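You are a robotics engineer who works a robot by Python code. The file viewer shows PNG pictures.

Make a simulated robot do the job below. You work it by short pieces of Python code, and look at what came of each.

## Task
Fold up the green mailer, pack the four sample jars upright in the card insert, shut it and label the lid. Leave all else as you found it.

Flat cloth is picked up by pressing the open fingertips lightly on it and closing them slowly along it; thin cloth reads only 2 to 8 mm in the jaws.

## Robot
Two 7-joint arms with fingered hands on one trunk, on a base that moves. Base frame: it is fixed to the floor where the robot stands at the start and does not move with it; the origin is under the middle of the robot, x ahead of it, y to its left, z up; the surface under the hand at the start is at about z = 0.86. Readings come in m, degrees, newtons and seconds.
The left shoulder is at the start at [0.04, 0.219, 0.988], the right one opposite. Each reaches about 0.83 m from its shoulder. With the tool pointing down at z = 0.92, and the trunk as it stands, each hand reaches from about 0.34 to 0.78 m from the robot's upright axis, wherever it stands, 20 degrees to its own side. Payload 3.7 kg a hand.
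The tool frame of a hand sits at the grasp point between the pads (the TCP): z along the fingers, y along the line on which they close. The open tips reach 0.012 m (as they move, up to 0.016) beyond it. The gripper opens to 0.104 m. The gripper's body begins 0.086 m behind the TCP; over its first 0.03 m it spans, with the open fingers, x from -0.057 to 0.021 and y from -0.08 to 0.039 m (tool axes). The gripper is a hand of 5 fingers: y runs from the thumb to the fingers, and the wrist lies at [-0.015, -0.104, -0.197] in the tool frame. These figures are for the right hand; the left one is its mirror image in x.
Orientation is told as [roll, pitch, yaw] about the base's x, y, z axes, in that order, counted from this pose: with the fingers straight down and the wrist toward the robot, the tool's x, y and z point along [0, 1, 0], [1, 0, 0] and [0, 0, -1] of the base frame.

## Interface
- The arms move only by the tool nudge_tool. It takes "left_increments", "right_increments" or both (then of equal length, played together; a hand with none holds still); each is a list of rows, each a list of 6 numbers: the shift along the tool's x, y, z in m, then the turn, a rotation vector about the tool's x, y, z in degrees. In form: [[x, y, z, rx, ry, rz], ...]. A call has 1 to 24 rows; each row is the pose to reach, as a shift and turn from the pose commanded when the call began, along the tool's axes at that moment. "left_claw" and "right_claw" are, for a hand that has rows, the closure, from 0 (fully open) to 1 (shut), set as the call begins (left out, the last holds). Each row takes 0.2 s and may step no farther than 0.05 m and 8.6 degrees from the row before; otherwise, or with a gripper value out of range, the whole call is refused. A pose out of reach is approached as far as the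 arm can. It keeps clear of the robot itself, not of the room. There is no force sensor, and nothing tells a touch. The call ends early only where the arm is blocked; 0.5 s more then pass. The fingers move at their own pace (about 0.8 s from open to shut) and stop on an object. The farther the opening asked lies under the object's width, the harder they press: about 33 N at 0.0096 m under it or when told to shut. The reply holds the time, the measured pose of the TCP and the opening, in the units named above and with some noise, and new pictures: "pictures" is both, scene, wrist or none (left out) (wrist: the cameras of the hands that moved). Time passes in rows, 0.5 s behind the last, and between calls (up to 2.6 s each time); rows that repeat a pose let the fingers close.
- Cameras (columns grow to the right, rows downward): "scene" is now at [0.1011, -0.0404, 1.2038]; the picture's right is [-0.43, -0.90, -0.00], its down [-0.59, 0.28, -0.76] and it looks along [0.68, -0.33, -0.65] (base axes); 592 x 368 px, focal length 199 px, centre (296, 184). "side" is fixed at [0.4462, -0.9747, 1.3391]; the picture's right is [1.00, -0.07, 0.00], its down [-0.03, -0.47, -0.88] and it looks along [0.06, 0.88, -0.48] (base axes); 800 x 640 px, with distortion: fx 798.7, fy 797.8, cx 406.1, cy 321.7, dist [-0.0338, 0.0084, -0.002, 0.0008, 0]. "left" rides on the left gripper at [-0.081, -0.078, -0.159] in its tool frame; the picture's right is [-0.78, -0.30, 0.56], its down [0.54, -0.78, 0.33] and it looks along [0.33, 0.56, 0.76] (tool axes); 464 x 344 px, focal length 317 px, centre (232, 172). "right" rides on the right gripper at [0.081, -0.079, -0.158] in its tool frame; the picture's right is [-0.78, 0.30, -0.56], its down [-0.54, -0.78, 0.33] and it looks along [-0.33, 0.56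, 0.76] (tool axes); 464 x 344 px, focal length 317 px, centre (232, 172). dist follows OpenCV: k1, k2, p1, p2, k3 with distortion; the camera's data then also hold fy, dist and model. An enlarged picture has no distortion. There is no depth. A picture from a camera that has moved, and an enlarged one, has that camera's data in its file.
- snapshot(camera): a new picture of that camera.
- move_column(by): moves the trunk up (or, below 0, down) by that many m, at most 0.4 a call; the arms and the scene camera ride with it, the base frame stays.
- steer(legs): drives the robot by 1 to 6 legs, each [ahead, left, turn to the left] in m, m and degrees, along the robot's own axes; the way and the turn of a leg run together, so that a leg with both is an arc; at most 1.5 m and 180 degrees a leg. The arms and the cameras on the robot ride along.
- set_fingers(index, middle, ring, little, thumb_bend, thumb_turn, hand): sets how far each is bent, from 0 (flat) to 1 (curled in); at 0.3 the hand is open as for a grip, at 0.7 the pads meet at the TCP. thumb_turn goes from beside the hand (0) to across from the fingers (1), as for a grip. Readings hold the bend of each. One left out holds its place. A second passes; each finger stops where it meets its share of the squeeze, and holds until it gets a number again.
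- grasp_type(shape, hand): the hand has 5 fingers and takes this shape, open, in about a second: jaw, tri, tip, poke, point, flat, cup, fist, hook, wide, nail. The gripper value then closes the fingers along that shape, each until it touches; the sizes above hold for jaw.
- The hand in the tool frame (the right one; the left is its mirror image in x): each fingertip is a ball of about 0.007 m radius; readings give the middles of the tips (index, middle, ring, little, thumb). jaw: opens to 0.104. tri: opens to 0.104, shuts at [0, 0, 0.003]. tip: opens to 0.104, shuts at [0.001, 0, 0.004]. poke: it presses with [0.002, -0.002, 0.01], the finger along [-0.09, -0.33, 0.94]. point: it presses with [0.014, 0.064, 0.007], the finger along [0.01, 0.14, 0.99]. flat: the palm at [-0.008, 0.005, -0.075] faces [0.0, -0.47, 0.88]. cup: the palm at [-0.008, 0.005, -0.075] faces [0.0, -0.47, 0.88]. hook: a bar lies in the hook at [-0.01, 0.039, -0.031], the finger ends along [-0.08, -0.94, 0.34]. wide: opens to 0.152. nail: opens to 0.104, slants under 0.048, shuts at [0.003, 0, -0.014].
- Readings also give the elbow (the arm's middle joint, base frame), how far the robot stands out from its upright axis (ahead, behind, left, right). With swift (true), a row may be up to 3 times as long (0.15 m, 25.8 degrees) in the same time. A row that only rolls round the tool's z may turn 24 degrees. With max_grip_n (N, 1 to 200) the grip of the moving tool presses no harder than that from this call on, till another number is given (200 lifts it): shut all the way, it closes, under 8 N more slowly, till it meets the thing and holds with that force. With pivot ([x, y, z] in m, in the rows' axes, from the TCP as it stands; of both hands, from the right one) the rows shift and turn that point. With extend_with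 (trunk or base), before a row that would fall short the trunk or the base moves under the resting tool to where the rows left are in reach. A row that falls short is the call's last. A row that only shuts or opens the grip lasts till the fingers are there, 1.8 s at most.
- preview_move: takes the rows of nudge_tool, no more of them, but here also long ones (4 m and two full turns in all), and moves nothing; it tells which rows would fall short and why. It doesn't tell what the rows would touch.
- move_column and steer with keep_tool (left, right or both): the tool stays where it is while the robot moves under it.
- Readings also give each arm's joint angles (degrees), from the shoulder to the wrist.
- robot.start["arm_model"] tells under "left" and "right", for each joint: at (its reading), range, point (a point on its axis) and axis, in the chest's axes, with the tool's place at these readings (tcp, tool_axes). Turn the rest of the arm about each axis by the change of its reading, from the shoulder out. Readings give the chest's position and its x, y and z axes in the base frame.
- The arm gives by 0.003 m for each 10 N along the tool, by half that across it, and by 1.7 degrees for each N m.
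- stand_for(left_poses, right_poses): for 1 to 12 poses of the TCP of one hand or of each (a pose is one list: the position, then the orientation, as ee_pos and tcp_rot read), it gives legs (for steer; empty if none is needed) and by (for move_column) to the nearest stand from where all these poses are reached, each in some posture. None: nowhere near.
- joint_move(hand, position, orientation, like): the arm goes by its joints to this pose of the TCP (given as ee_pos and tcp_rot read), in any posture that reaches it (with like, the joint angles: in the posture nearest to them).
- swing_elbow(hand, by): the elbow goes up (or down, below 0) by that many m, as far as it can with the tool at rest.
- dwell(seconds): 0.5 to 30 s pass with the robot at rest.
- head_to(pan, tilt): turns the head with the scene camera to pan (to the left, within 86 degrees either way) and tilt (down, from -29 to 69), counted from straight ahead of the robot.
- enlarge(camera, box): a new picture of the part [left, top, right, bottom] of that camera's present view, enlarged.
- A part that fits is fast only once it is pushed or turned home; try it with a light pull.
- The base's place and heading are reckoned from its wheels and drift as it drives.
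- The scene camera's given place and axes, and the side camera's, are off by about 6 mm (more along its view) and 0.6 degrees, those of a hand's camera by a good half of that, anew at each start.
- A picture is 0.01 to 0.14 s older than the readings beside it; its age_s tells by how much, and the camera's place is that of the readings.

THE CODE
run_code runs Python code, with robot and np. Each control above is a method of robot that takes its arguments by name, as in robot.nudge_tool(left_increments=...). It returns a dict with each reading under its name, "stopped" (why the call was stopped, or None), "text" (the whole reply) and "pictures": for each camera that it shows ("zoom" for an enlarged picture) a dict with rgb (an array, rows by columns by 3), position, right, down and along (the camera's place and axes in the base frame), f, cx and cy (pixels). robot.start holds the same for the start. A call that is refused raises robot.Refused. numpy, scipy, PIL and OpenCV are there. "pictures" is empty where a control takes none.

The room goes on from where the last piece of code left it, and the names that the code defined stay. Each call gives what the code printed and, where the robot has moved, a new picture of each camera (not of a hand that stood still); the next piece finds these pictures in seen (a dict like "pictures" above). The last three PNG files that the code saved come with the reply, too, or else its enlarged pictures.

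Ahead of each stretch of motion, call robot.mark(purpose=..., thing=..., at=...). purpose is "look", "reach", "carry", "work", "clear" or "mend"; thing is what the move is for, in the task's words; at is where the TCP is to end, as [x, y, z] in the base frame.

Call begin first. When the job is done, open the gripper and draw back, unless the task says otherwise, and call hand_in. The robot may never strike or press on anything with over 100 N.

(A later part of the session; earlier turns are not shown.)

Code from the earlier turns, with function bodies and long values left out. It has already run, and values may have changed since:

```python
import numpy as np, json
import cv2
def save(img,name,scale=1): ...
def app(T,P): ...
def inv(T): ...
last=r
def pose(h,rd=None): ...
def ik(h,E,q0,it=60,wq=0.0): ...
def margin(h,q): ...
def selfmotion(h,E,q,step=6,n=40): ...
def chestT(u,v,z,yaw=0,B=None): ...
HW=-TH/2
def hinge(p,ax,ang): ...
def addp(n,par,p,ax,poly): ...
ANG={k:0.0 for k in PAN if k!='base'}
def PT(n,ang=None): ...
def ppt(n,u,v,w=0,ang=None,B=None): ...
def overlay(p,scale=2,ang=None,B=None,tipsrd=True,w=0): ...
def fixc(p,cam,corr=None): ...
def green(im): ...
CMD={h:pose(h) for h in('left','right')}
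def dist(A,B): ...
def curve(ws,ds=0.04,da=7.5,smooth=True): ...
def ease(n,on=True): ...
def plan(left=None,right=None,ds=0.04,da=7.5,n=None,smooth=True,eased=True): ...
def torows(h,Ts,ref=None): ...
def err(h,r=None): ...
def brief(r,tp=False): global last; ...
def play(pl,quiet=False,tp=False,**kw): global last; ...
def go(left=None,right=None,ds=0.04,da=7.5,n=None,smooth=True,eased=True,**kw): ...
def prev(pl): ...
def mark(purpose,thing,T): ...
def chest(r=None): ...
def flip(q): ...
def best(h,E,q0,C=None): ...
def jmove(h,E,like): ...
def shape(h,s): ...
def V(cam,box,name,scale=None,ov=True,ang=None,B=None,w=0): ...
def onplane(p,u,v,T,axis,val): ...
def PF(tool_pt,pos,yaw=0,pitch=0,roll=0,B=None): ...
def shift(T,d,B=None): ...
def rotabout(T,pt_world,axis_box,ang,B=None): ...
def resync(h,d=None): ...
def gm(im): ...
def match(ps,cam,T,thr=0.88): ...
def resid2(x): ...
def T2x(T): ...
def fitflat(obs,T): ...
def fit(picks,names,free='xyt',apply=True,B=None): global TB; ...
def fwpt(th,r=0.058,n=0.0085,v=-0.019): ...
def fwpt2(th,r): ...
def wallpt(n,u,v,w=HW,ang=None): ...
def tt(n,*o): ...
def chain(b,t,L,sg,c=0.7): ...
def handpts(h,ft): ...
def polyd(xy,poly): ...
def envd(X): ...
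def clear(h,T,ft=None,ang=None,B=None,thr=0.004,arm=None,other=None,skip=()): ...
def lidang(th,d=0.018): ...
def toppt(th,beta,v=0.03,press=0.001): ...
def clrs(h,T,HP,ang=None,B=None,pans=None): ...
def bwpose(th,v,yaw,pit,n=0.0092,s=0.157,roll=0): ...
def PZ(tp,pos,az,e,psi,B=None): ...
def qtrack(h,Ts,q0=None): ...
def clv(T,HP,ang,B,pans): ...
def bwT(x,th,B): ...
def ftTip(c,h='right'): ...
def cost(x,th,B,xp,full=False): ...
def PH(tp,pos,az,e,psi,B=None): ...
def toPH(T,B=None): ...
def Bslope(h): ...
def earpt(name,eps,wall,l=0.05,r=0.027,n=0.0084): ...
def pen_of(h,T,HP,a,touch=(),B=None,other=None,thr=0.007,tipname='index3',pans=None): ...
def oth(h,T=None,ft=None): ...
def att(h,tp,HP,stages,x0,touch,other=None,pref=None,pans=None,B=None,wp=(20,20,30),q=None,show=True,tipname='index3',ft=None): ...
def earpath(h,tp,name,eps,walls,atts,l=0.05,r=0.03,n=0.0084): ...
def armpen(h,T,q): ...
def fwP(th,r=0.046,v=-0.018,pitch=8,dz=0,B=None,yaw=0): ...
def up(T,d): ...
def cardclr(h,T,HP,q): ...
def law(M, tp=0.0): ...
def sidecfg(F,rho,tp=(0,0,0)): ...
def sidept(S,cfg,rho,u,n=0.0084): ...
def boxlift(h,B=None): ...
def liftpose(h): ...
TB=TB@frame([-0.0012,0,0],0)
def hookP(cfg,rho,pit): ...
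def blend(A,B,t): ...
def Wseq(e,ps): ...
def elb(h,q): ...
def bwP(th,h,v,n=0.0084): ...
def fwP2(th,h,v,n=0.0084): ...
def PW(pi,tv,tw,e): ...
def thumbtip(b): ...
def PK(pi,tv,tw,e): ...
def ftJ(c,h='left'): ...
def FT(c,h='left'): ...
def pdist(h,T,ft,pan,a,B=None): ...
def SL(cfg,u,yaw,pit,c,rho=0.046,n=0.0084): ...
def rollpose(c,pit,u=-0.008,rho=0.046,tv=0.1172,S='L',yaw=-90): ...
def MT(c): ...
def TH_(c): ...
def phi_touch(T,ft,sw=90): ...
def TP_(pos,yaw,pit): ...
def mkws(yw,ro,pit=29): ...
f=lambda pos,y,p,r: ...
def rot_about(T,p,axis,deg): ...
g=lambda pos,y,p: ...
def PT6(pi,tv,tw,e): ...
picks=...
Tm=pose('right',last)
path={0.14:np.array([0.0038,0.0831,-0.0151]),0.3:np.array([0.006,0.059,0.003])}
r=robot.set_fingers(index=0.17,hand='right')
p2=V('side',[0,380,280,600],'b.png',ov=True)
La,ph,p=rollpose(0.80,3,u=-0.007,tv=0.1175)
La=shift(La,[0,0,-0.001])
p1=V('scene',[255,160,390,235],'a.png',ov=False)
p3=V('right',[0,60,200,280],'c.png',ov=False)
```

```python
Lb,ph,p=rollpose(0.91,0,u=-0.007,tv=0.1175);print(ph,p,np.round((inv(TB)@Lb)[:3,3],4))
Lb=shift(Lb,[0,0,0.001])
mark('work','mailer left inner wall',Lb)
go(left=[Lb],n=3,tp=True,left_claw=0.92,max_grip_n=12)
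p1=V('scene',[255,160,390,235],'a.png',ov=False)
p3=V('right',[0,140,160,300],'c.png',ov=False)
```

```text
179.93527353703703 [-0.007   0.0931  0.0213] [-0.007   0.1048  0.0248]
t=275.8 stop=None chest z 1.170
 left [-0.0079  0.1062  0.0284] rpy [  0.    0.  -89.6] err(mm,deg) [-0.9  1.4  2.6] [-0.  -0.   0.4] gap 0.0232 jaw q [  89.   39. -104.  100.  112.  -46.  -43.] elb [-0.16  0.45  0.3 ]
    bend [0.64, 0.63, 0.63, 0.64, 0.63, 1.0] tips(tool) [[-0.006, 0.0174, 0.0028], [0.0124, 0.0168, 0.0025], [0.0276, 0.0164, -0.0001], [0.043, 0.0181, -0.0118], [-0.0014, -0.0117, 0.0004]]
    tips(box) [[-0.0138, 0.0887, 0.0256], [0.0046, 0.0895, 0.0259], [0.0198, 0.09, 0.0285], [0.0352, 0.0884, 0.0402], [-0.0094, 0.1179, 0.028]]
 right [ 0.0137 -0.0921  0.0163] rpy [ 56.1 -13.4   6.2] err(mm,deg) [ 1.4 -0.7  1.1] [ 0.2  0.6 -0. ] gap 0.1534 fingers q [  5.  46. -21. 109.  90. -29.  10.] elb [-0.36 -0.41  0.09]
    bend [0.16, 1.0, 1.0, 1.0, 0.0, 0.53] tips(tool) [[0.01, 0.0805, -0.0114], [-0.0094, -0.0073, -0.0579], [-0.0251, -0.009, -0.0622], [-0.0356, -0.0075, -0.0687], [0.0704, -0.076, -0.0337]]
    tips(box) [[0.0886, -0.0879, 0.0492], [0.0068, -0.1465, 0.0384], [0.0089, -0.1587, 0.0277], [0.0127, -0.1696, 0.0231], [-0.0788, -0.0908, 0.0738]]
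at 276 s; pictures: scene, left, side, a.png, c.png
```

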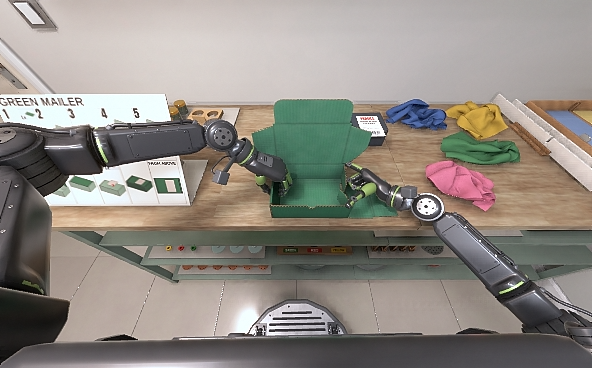

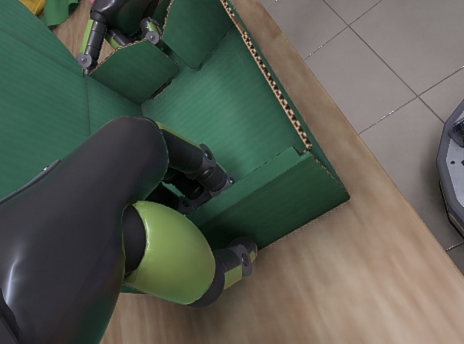

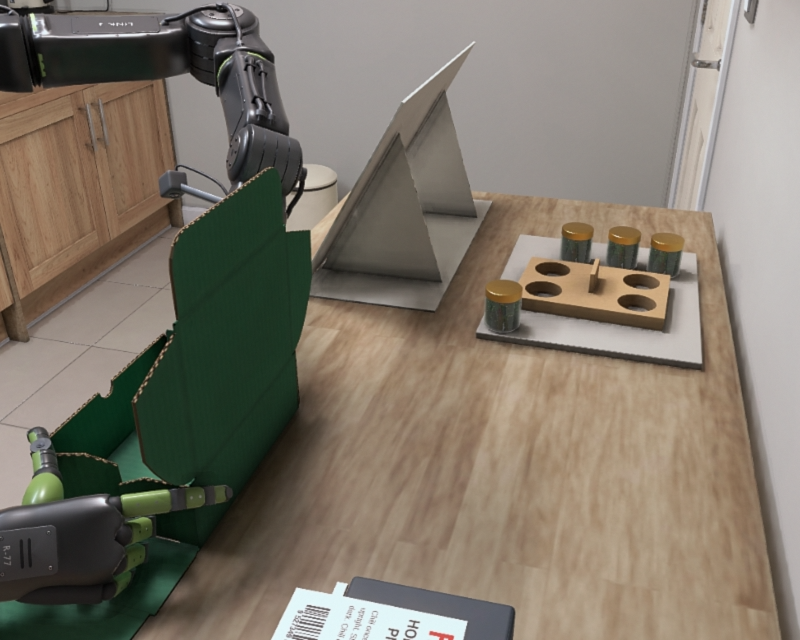

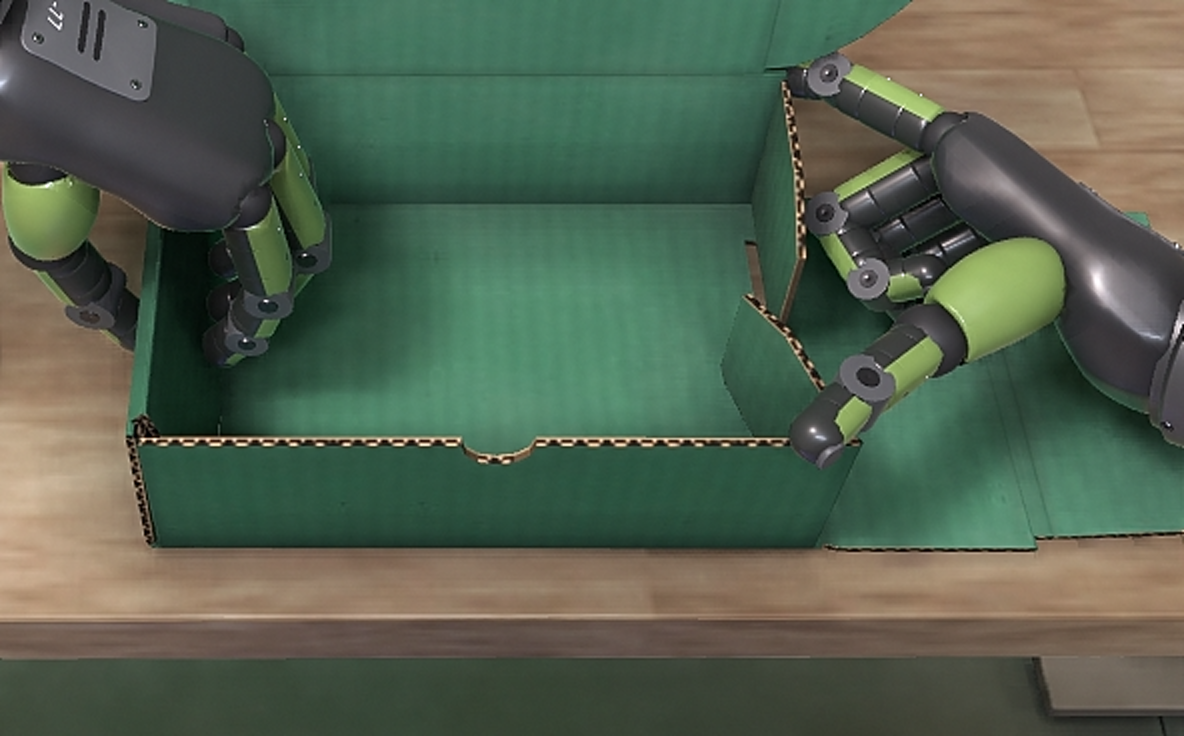

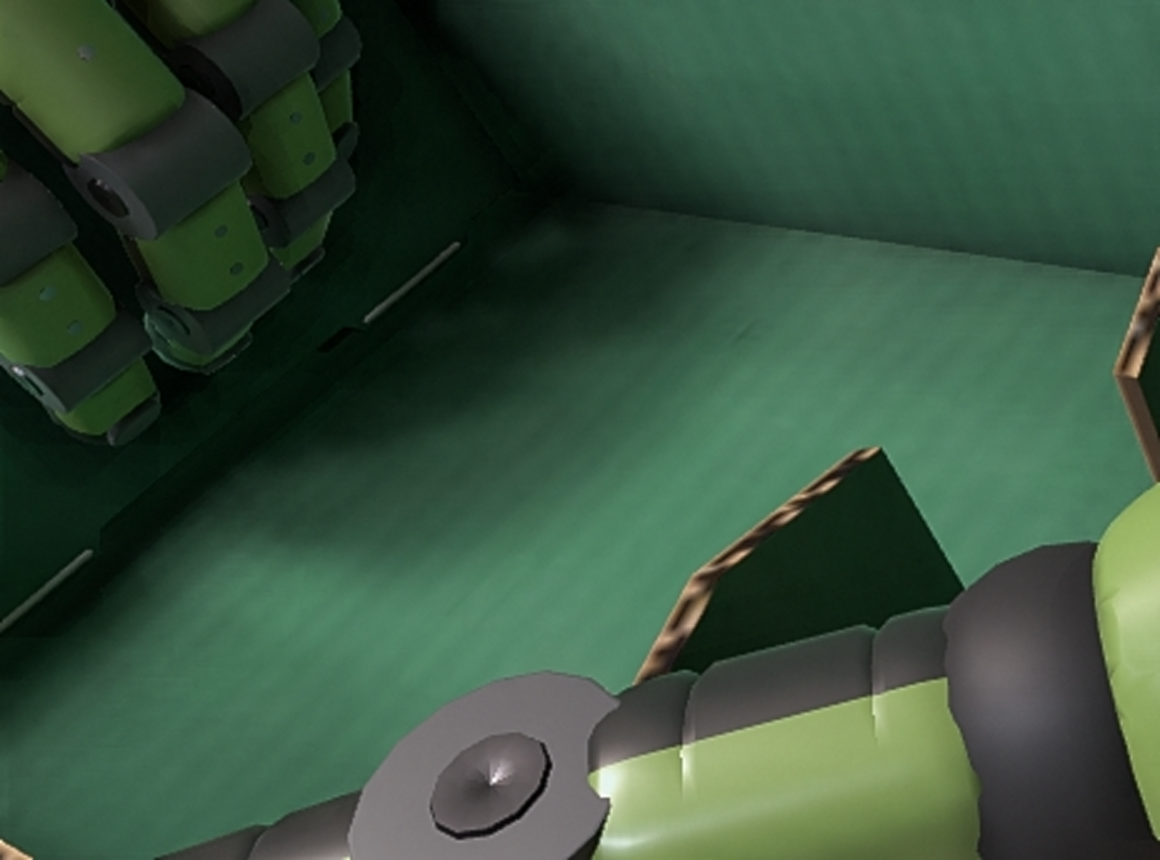

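```python
Lc=shift(Lb,[0,0.001,0.001])
mark('work','mailer left inner wall tabs',Lc)
go(left=[Lc],n=3,tp=True,left_claw=1.0,max_grip_n=25)
p1=V('scene',[255,160,390,235],'a.png',ov=False)
p3=V('right',[0,140,160,300],'c.png',ov=False)
```

```text
t=276.5 stop=None chest z 1.170
 left [-0.0081  0.1073  0.0284] rpy [  0.1   0.2 -89.7] err(mm,deg) [-1.1  1.5  1.6] [ 0.2 -0.1  0.3] gap 0.0174 jaw q [  89.   39. -104.   99.  112.  -46.  -43.] elb [-0.16  0.45  0.3 ]
    bend [0.65, 0.64, 0.64, 0.65, 0.65, 1.0] tips(tool) [[-0.0066, 0.0155, 0.0031], [0.0114, 0.0148, 0.0032], [0.0265, 0.0153, -0.0005], [0.0434, 0.0153, -0.0122], [-0.0012, -0.0086, 0.0006]]
    tips(box) [[-0.0146, 0.0918, 0.0252], [0.0034, 0.0926, 0.0252], [0.0184, 0.0921, 0.0289], [0.0353, 0.0921, 0.0406], [-0.0094, 0.1159, 0.0278]]
 right [ 0.0139 -0.0919  0.0164] rpy [ 56.1 -13.4   6.2] err(mm,deg) [ 1.5 -0.4  1.2] [ 0.2  0.6 -0. ] gap 0.1535 fingers q [  5.  46. -21. 109.  90. -29.  10.] elb [-0.36 -0.41  0.09]
    bend [0.16, 1.0, 1.0, 1.0, 0.0, 0.53] tips(tool) [[0.01, 0.0805, -0.0114], [-0.0094, -0.0073, -0.0579], [-0.0251, -0.009, -0.0622], [-0.0356, -0.0075, -0.0687], [0.0704, -0.076, -0.0337]]
    tips(box) [[0.0888, -0.0877, 0.0493], [0.0069, -0.1462, 0.0385], [0.009, -0.1584, 0.0278], [0.0128, -0.1693, 0.0232], [-0.0787, -0.0905, 0.0739]]
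at 277 s; pictures: scene, left, side, a.png, c.png
```

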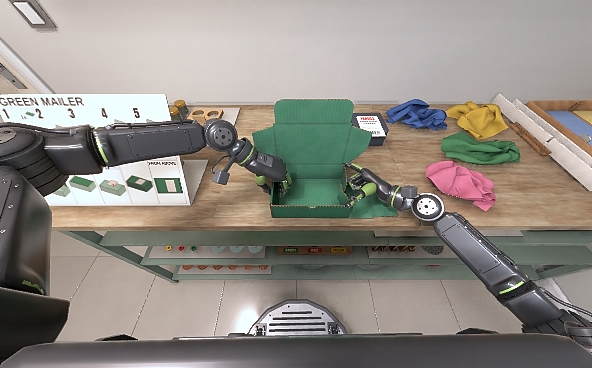

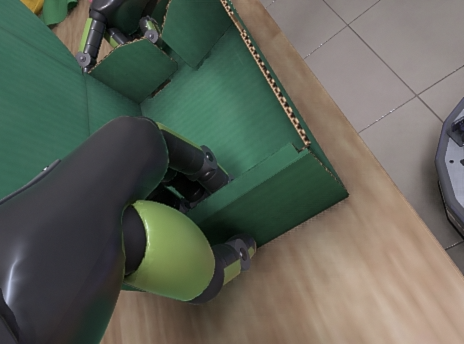

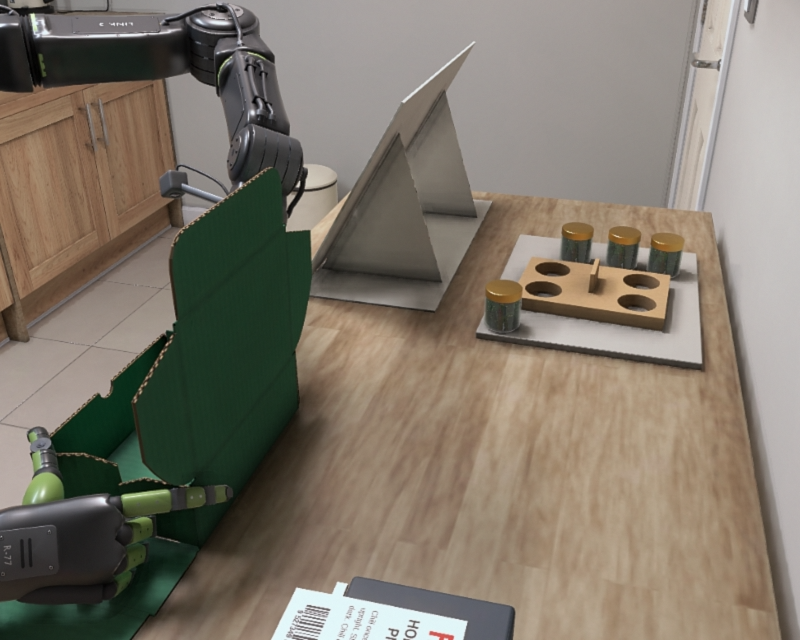

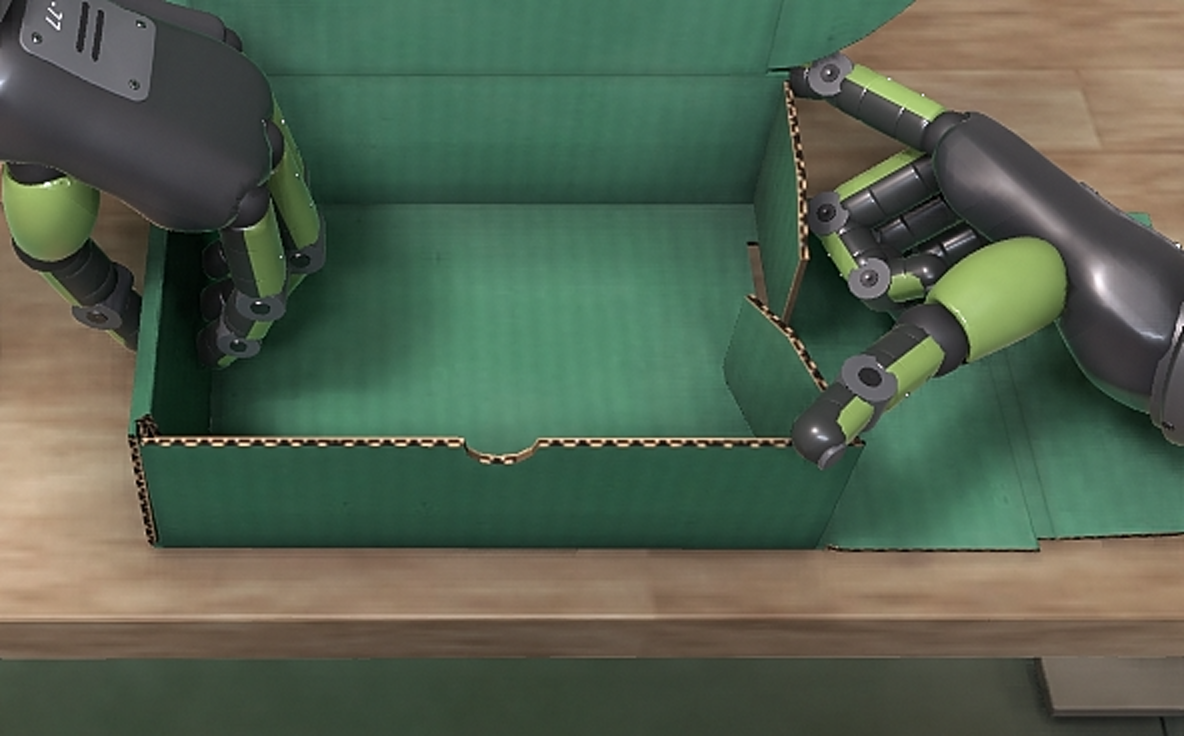

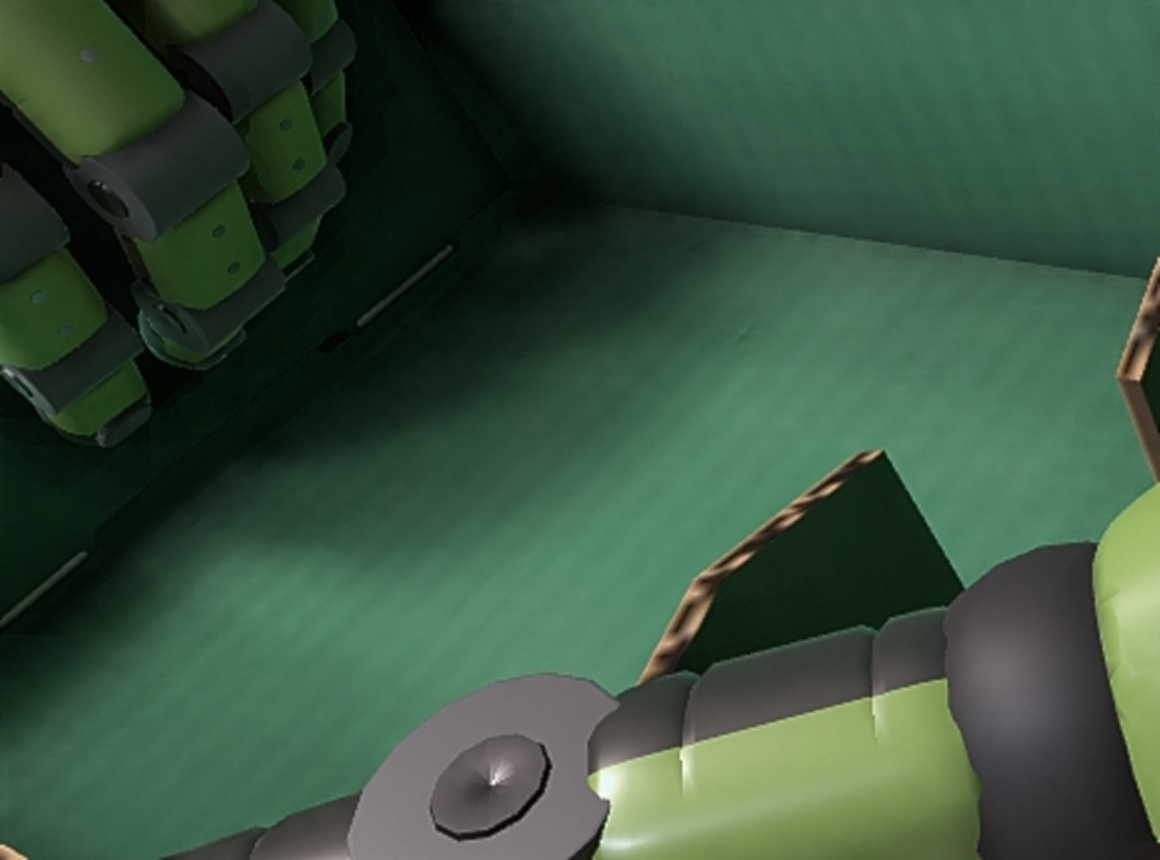

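```python
def VB(cam,box,name,g=0.5,ov=False,scale=None,ang=None):
    scale=scale or {'side':1.5,'scene':2,'left':2.5,'right':2.5}[cam]
    p=fixc(robot.enlarge(camera=cam,box=[int(x) for x in box])['pictures']['zoom'],cam);p['scale']=scale
    p['rgb']=(255*(p['rgb']/255.)**g).astype(np.uint8)
    save(overlay(p,scale,ang,None) if ov else cv2.resize(p['rgb'],None,fx=scale,fy=scale,interpolation=cv2.INTER_CUBIC),name);return p
ANG.update(stL=90,iwL=90)
p3=VB('right',[0,160,110,270],'a.png',0.45)
p4=VB('right',[0,160,110,270],'b.png',0.45,ov=True)
p5=VB('scene',[262,180,312,220],'c.png',0.5)
```

```text
at 277 s; pictures: a.png, b.png, c.png
```

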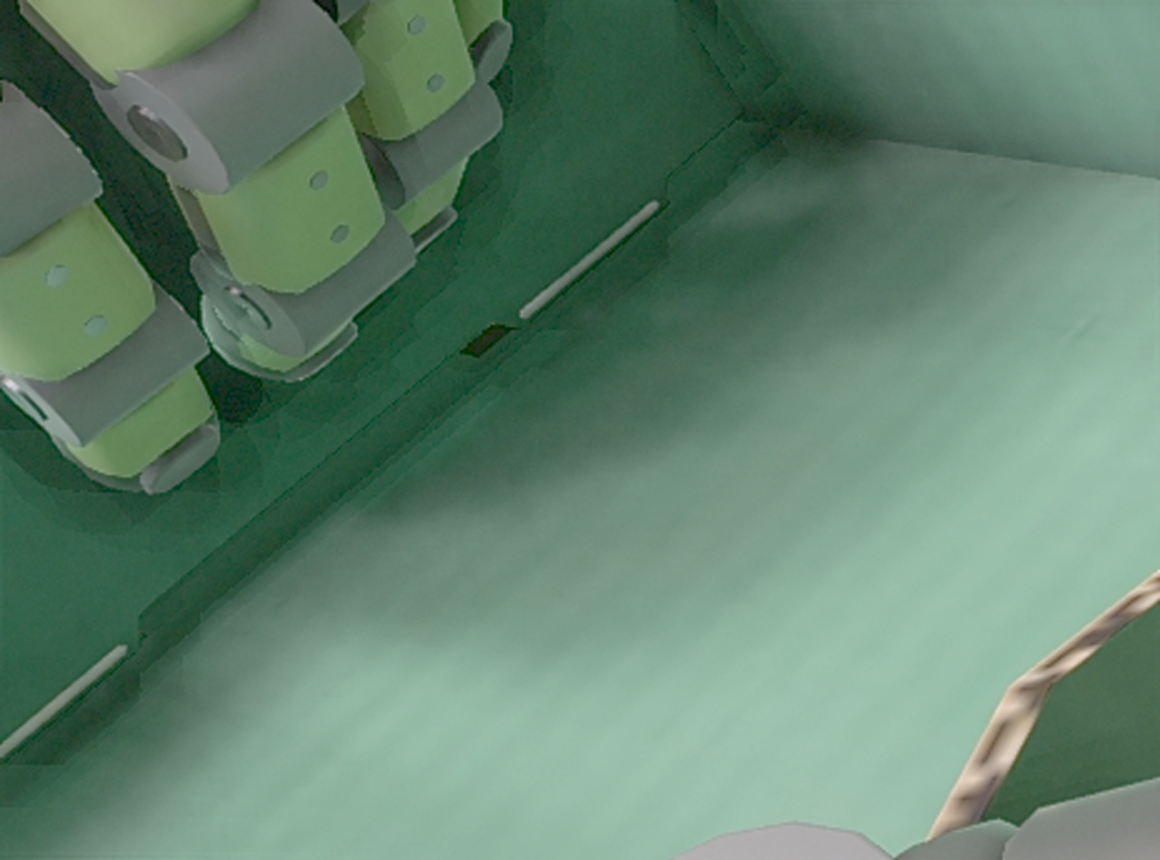

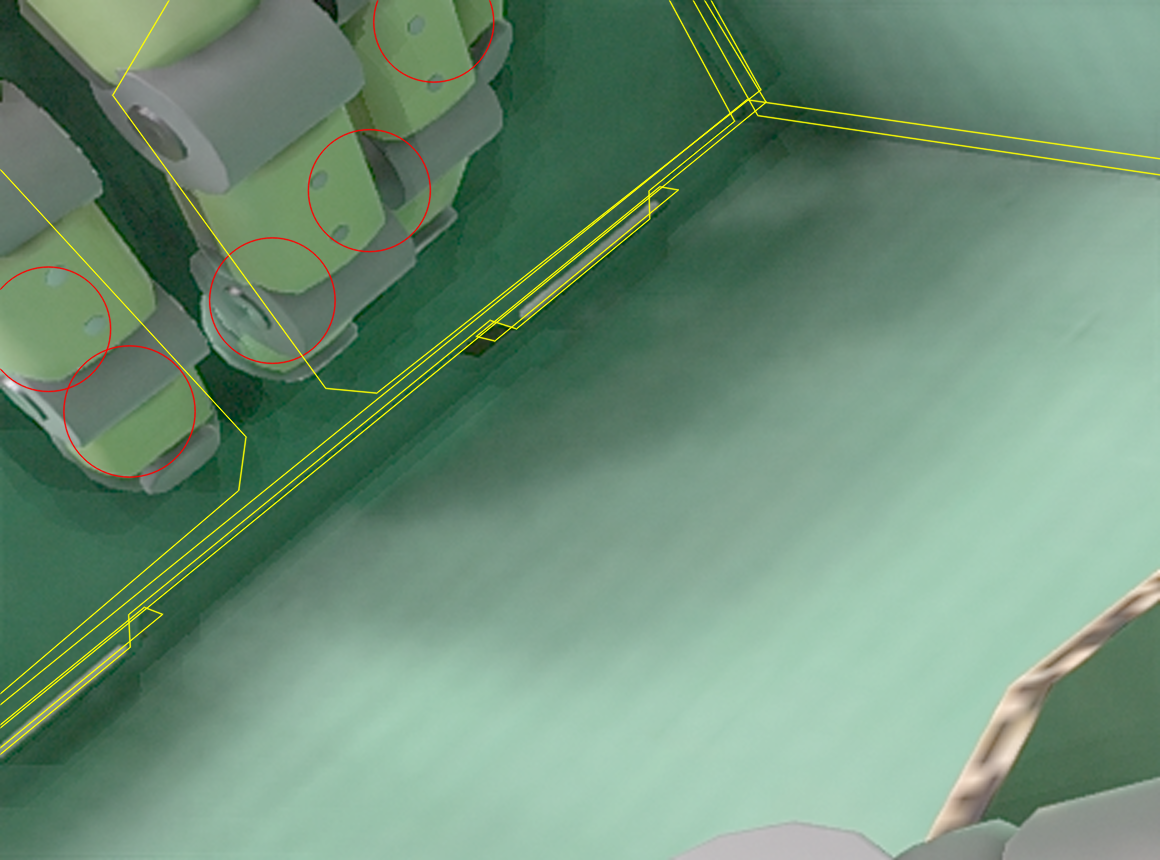

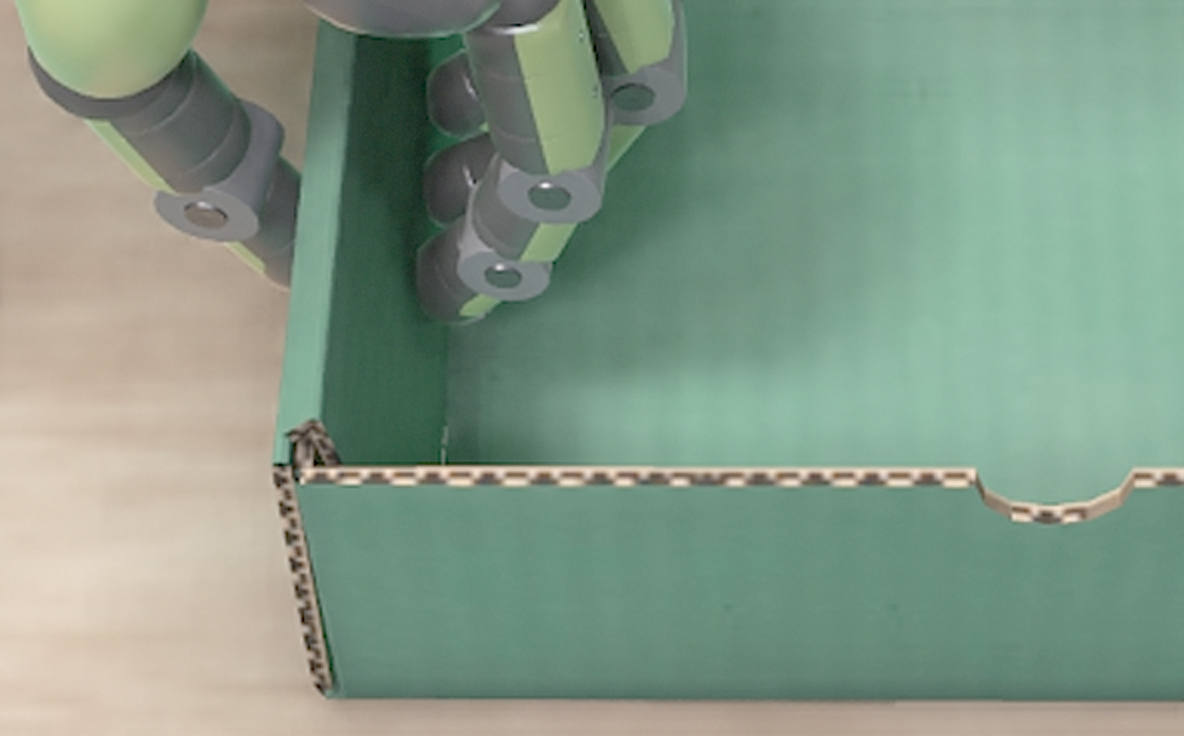

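```python
Ld=shift(Lc,[0,0,-0.006])
mark('work','mailer left inner wall tabs',Ld)
go(left=[Ld],n=3,tp=True)
p3=VB('right',[0,160,110,270],'a.png',0.45)
p5=VB('scene',[262,180,312,220],'c.png',0.5)
```

```text
t=277.4 stop=None chest z 1.171
 left [-0.0073  0.1067  0.028 ] rpy [  0.1   0.1 -89.7] err(mm,deg) [-0.3  0.9  7.2] [ 0.1 -0.1  0.3] gap 0.0171 jaw q [  89.   39. -104.   99.  112.  -46.  -43.] elb [-0.15  0.45  0.3 ]
    bend [0.66, 0.65, 0.65, 0.65, 0.65, 1.0] tips(tool) [[-0.0066, 0.0144, 0.0036], [0.0114, 0.0148, 0.0032], [0.0265, 0.0153, -0.0005], [0.0434, 0.0153, -0.0122], [-0.0012, -0.0086, 0.0006]]
    tips(box) [[-0.0138, 0.0923, 0.0244], [0.0042, 0.092, 0.0248], [0.0193, 0.0916, 0.0285], [0.0362, 0.0916, 0.0402], [-0.0085, 0.1153, 0.0274]]
 right [ 0.0137 -0.0919  0.0165] rpy [ 56.1 -13.4   6.2] err(mm,deg) [ 1.3 -0.5  1.3] [ 0.2  0.6 -0. ] gap 0.1537 fingers q [  5.  46. -21. 108.  90. -29.  10.] elb [-0.36 -0.41  0.09]
    bend [0.16, 1.0, 1.0, 1.0, 0.0, 0.53] tips(tool) [[0.01, 0.0805, -0.0114], [-0.0094, -0.0073, -0.0579], [-0.0251, -0.009, -0.0622], [-0.0356, -0.0075, -0.0687], [0.0704, -0.076, -0.0337]]
    tips(box) [[0.0886, -0.0877, 0.0494], [0.0067, -0.1463, 0.0386], [0.0088, -0.1585, 0.0279], [0.0127, -0.1694, 0.0233], [-0.0788, -0.0906, 0.074]]
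at 277 s; pictures: scene, side, a.png, c.png
```

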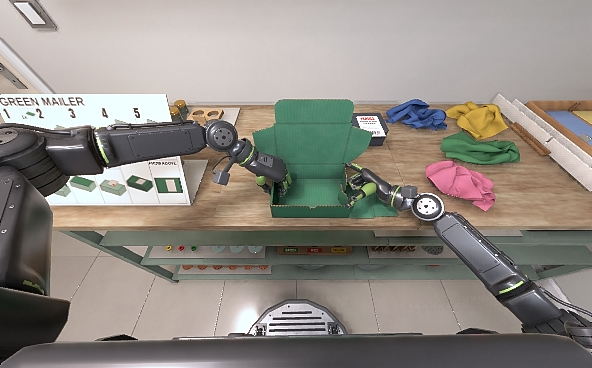

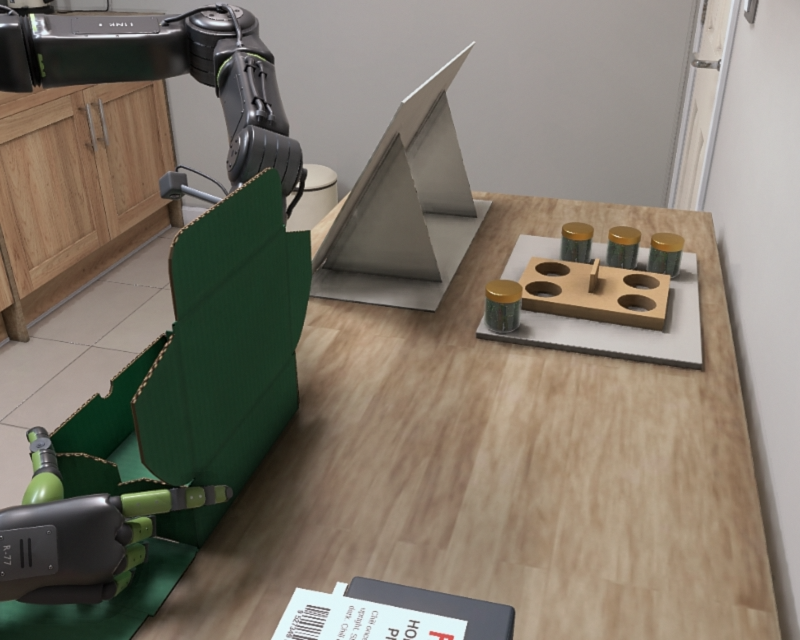

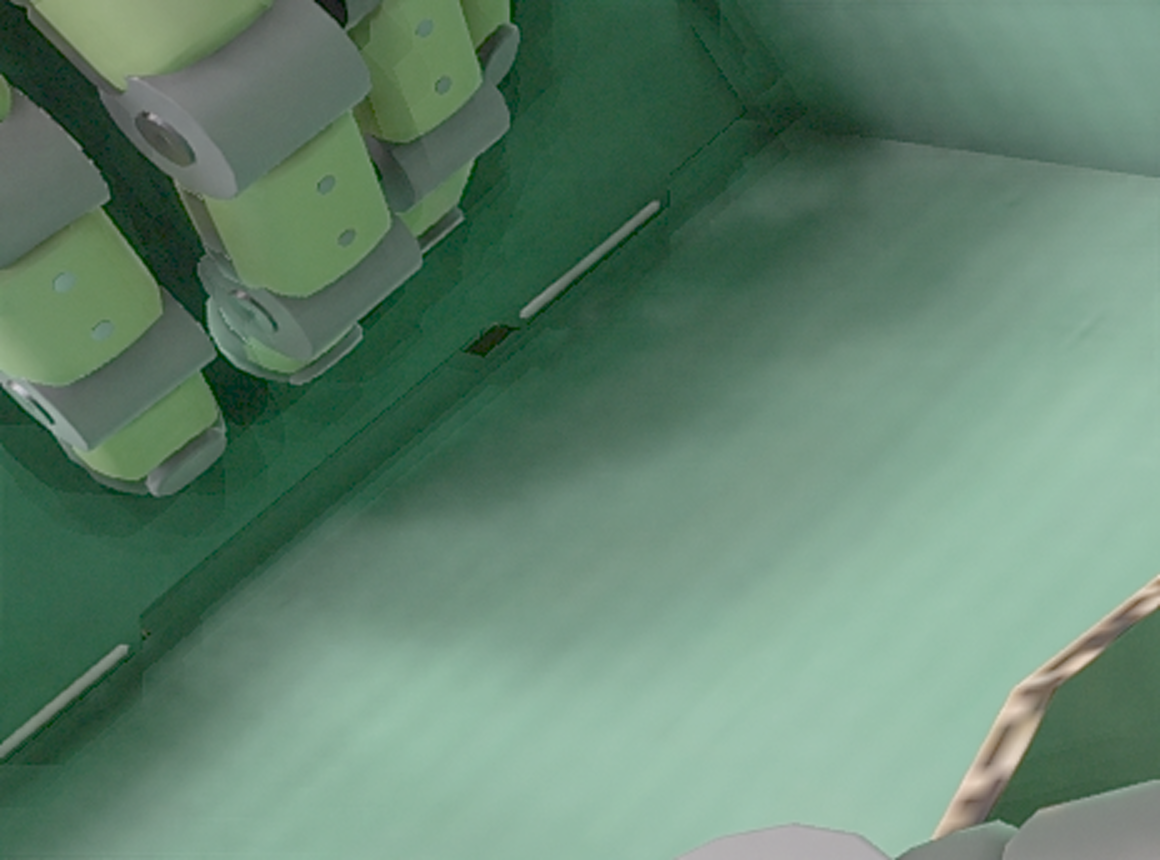

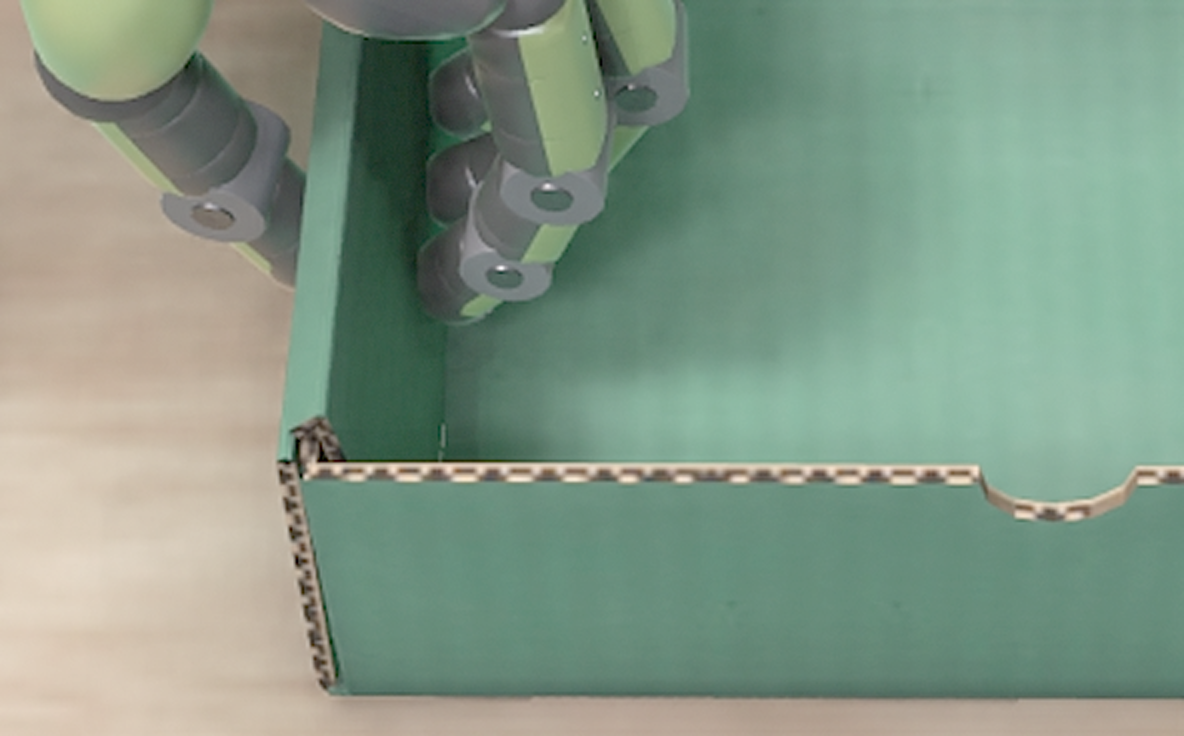

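```python
Le=shift(Ld,[0,0,-0.003])
mark('work','mailer left inner wall tabs',Le)
go(left=[Le],n=4,tp=True,left_claw=1.0,max_grip_n=10)
p3=VB('right',[0,160,110,270],'a.png',0.45)
p5=VB('scene',[262,180,312,220],'c.png',0.5)
```

```text
t=278.7 stop=None chest z 1.170
 left [-0.0077  0.1052  0.0222] rpy [  0.3  -0.1 -89.8] err(mm,deg) [-0.7 -0.6  4.4] [-0.1 -0.3  0.2] gap 0.0187 jaw q [  88.   39. -104.   99.  112.  -45.  -44.] elb [-0.16  0.44  0.3 ]
    bend [0.66, 0.65, 0.65, 0.65, 0.64, 1.0] tips(tool) [[-0.0063, 0.0141, 0.0021], [0.0114, 0.0148, 0.0032], [0.0273, 0.0139, -0.0003], [0.0434, 0.0153, -0.0122], [-0.0008, -0.0113, 0.0024]]
    tips(box) [[-0.0139, 0.0911, 0.0201], [0.0038, 0.0904, 0.0191], [0.0197, 0.0914, 0.0227], [0.0357, 0.0901, 0.0346], [-0.0085, 0.1165, 0.0198]]
 right [ 0.0137 -0.0922  0.0164] rpy [ 56.1 -13.4   6.2] err(mm,deg) [ 1.3 -0.8  1.2] [ 0.2  0.6 -0. ] gap 0.1540 fingers q [  6.  46. -21. 108.  90. -29.  10.] elb [-0.36 -0.41  0.09]
    bend [0.16, 1.0, 1.0, 1.0, 0.0, 0.53] tips(tool) [[0.01, 0.0805, -0.0114], [-0.0094, -0.0073, -0.0579], [-0.0251, -0.009, -0.0622], [-0.0356, -0.0075, -0.0687], [0.0704, -0.076, -0.0337]]
    tips(box) [[0.0886, -0.0881, 0.0493], [0.0067, -0.1466, 0.0385], [0.0088, -0.1588, 0.0278], [0.0127, -0.1697, 0.0232], [-0.0788, -0.0909, 0.0739]]
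at 279 s; pictures: scene, left, side, a.png, c.png
```

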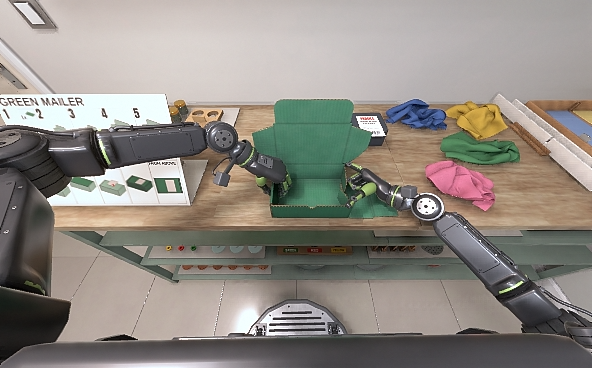

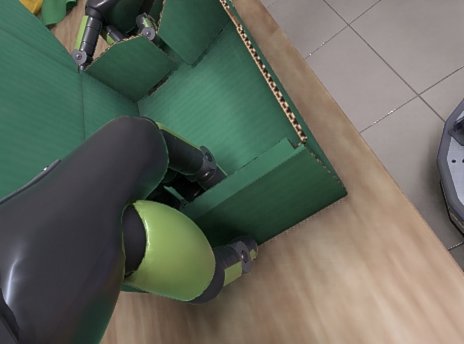

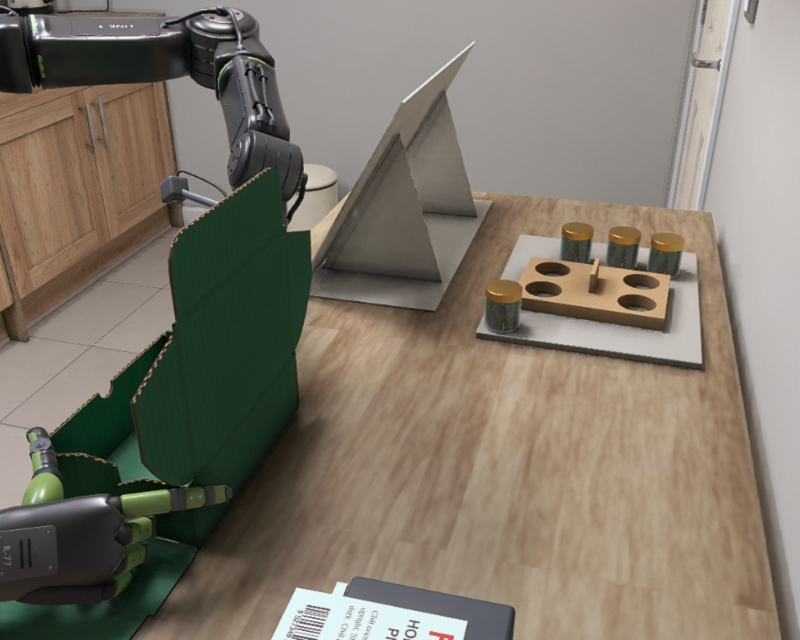

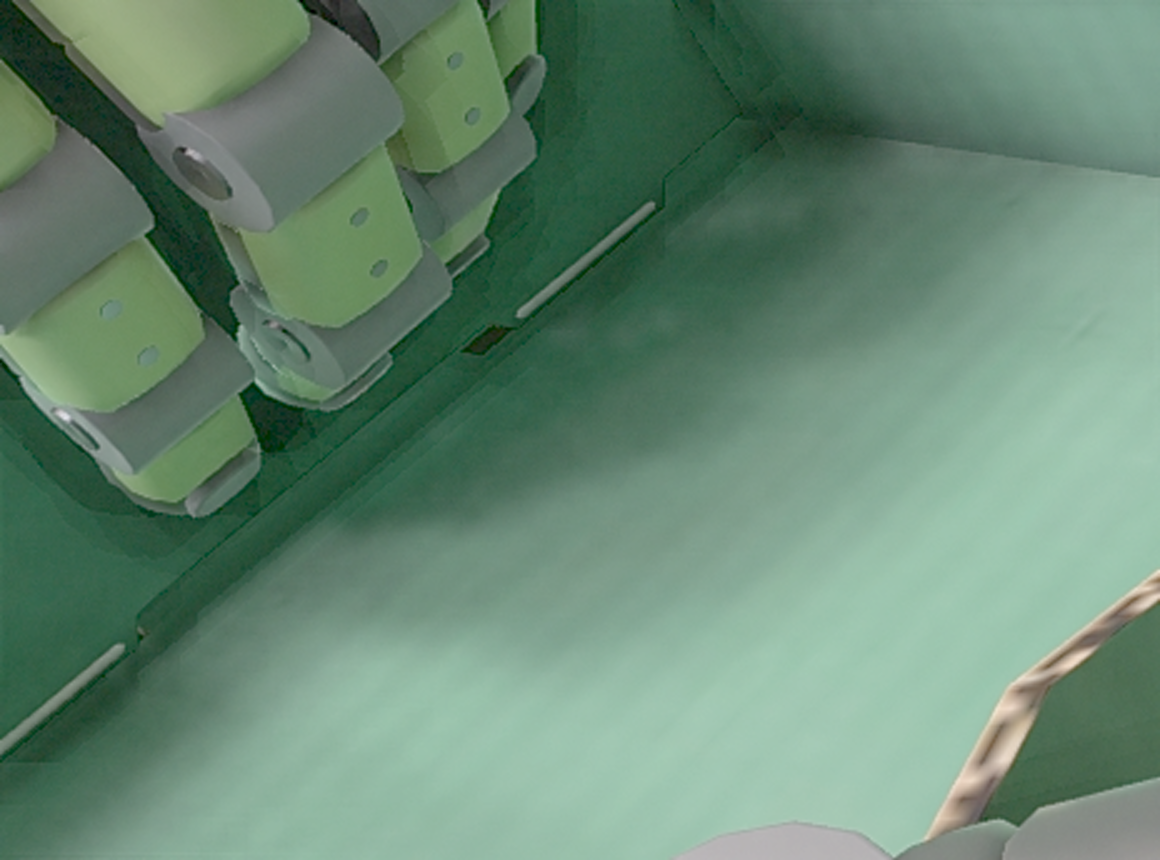

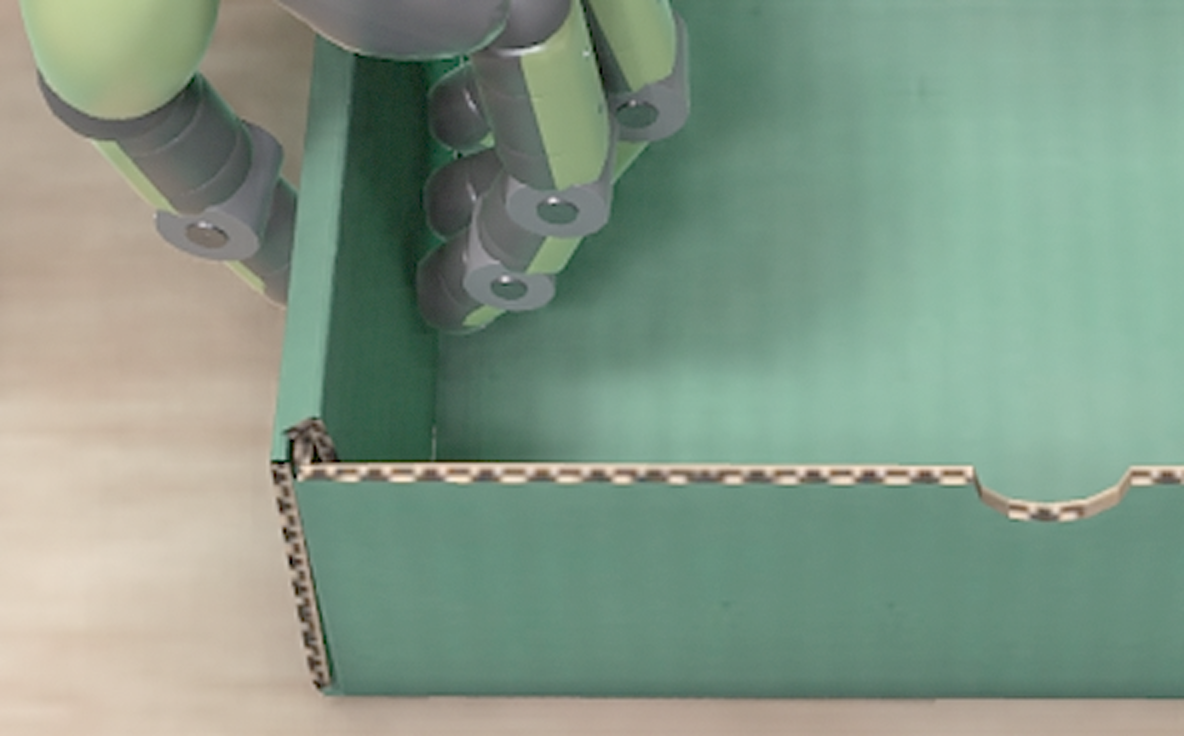

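```python
def hit(p,px,py,w,B=None,ax=2):
    B=TB if B is None else B
    d=p['along']+p['right']*(px/p['scale']-p['cx'])/p['f']+p['down']*(py/p['scale']-p['cy'])/p['f']
    o=app(inv(B),p['position']);d=B[:3,:3].T@d
    return o+d*(w-o[ax])/d[ax]
print('cam',app(inv(TB),p3['position']),app(inv(TB),p5['position']))
for n,(x,y) in dict(slot_in_near=(480,355),slot_in2=(512,327),slot_out_near=(464,349),tabcorner=(663,208),caps1=(520,315),caps2=(651,206),caps3=(120,649),wall1=(740,118),wall2=(665,178),wall3=(138,612),basecorner=(803,125),backedge=(1100,171)).items():
    print(n,[np.round(hit(p3,x,y,w)*1000,1).tolist() for w in (0,0.001,0.003)])
for n,(x,y) in dict(caps=(434,445),wallbot=(437,380),strip_in=(322,418),strip_out=(286,436),outer_top=(272,462),outer_bot=(318,688),fw_top=(298,468)).items():
    print(n,[np.round(hit(p5,x,y,w)*1000,1).tolist() for w in (0,0.003,0.068,0.072)])
p6=VB('right',[35,180,85,217],'a.png',0.4)
p7=VB('left',[265,115,345,175],'b.png',0.6)
```

```text
cam [-0.0871 -0.1942  0.1534] [-0.3474  0.0342  0.5049]
slot_in_near [[19.8, 98.3, 0.0], [19.1, 96.4, 1.0], [17.7, 92.6, 3.0]]
slot_in2 [[24.9, 98.6, 0.0], [24.2, 96.7, 1.0], [22.7, 92.9, 3.0]]
slot_out_near [[20.1, 102.1, 0.0], [19.4, 100.2, 1.0], [18.0, 96.3, 3.0]]
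tabcorner [[48.7, 97.4, 0.0], [47.8, 95.5, 1.0], [46.0, 91.7, 3.0]]
caps1 [[27.0, 99.7, 0.0], [26.2, 97.8, 1.0], [24.8, 93.9, 3.0]]
caps2 [[48.6, 99.9, 0.0], [47.7, 98.0, 1.0], [46.0, 94.1, 3.0]]
caps3 [[-28.7, 98.9, 0.0], [-29.1, 97.0, 1.0], [-29.9, 93.2, 3.0]]
wall1 [[67.1, 103.1, 0.0], [66.1, 101.2, 1.0], [64.1, 97.3, 3.0]]
wall2 [[53.9, 103.4, 0.0], [53.0, 101.5, 1.0], [51.2, 97.6, 3.0]]
wall3 [[-24.3, 102.9, 0.0], [-24.7, 101.0, 1.0], [-25.5, 97.1, 3.0]]
basecorner [[67.6, 90.3, 0.0], [66.6, 88.5, 1.0], [64.5, 84.8, 3.0]]
backedge [[67.1, 33.8, 0.0], [66.1, 32.3, 1.0], [64.1, 29.4, 3.0]]
caps [[-30.1, 93.8, 0.0], [-32.0, 93.4, 3.0], [-72.8, 85.8, 68.0], [-75.3, 85.3, 72.0]]
wallbot [[-17.6, 94.1, 0.0], [-19.5, 93.8, 3.0], [-62.0, 86.1, 68.0], [-64.6, 85.6, 72.0]]
strip_in [[-25.1, 112.4, 0.0], [-27.0, 111.9, 3.0], [-68.5, 101.9, 68.0], [-71.0, 101.2, 72.0]]
strip_out [[-28.6, 118.0, 0.0], [-30.5, 117.5, 3.0], [-71.5, 106.7, 68.0], [-74.0, 106.0, 72.0]]
outer_top [[-33.5, 119.8, 0.0], [-35.4, 119.3, 3.0], [-75.8, 108.2, 68.0], [-78.3, 107.6, 72.0]]
outer_bot [[-74.4, 108.8, 0.0], [-76.0, 108.4, 3.0], [-111.2, 98.8, 68.0], [-113.3, 98.2, 72.0]]
fw_top [[-34.6, 115.5, 0.0], [-36.5, 115.0, 3.0], [-76.8, 104.5, 68.0], [-79.2, 103.9, 72.0]]
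at 279 s; pictures: a.png, b.png
```

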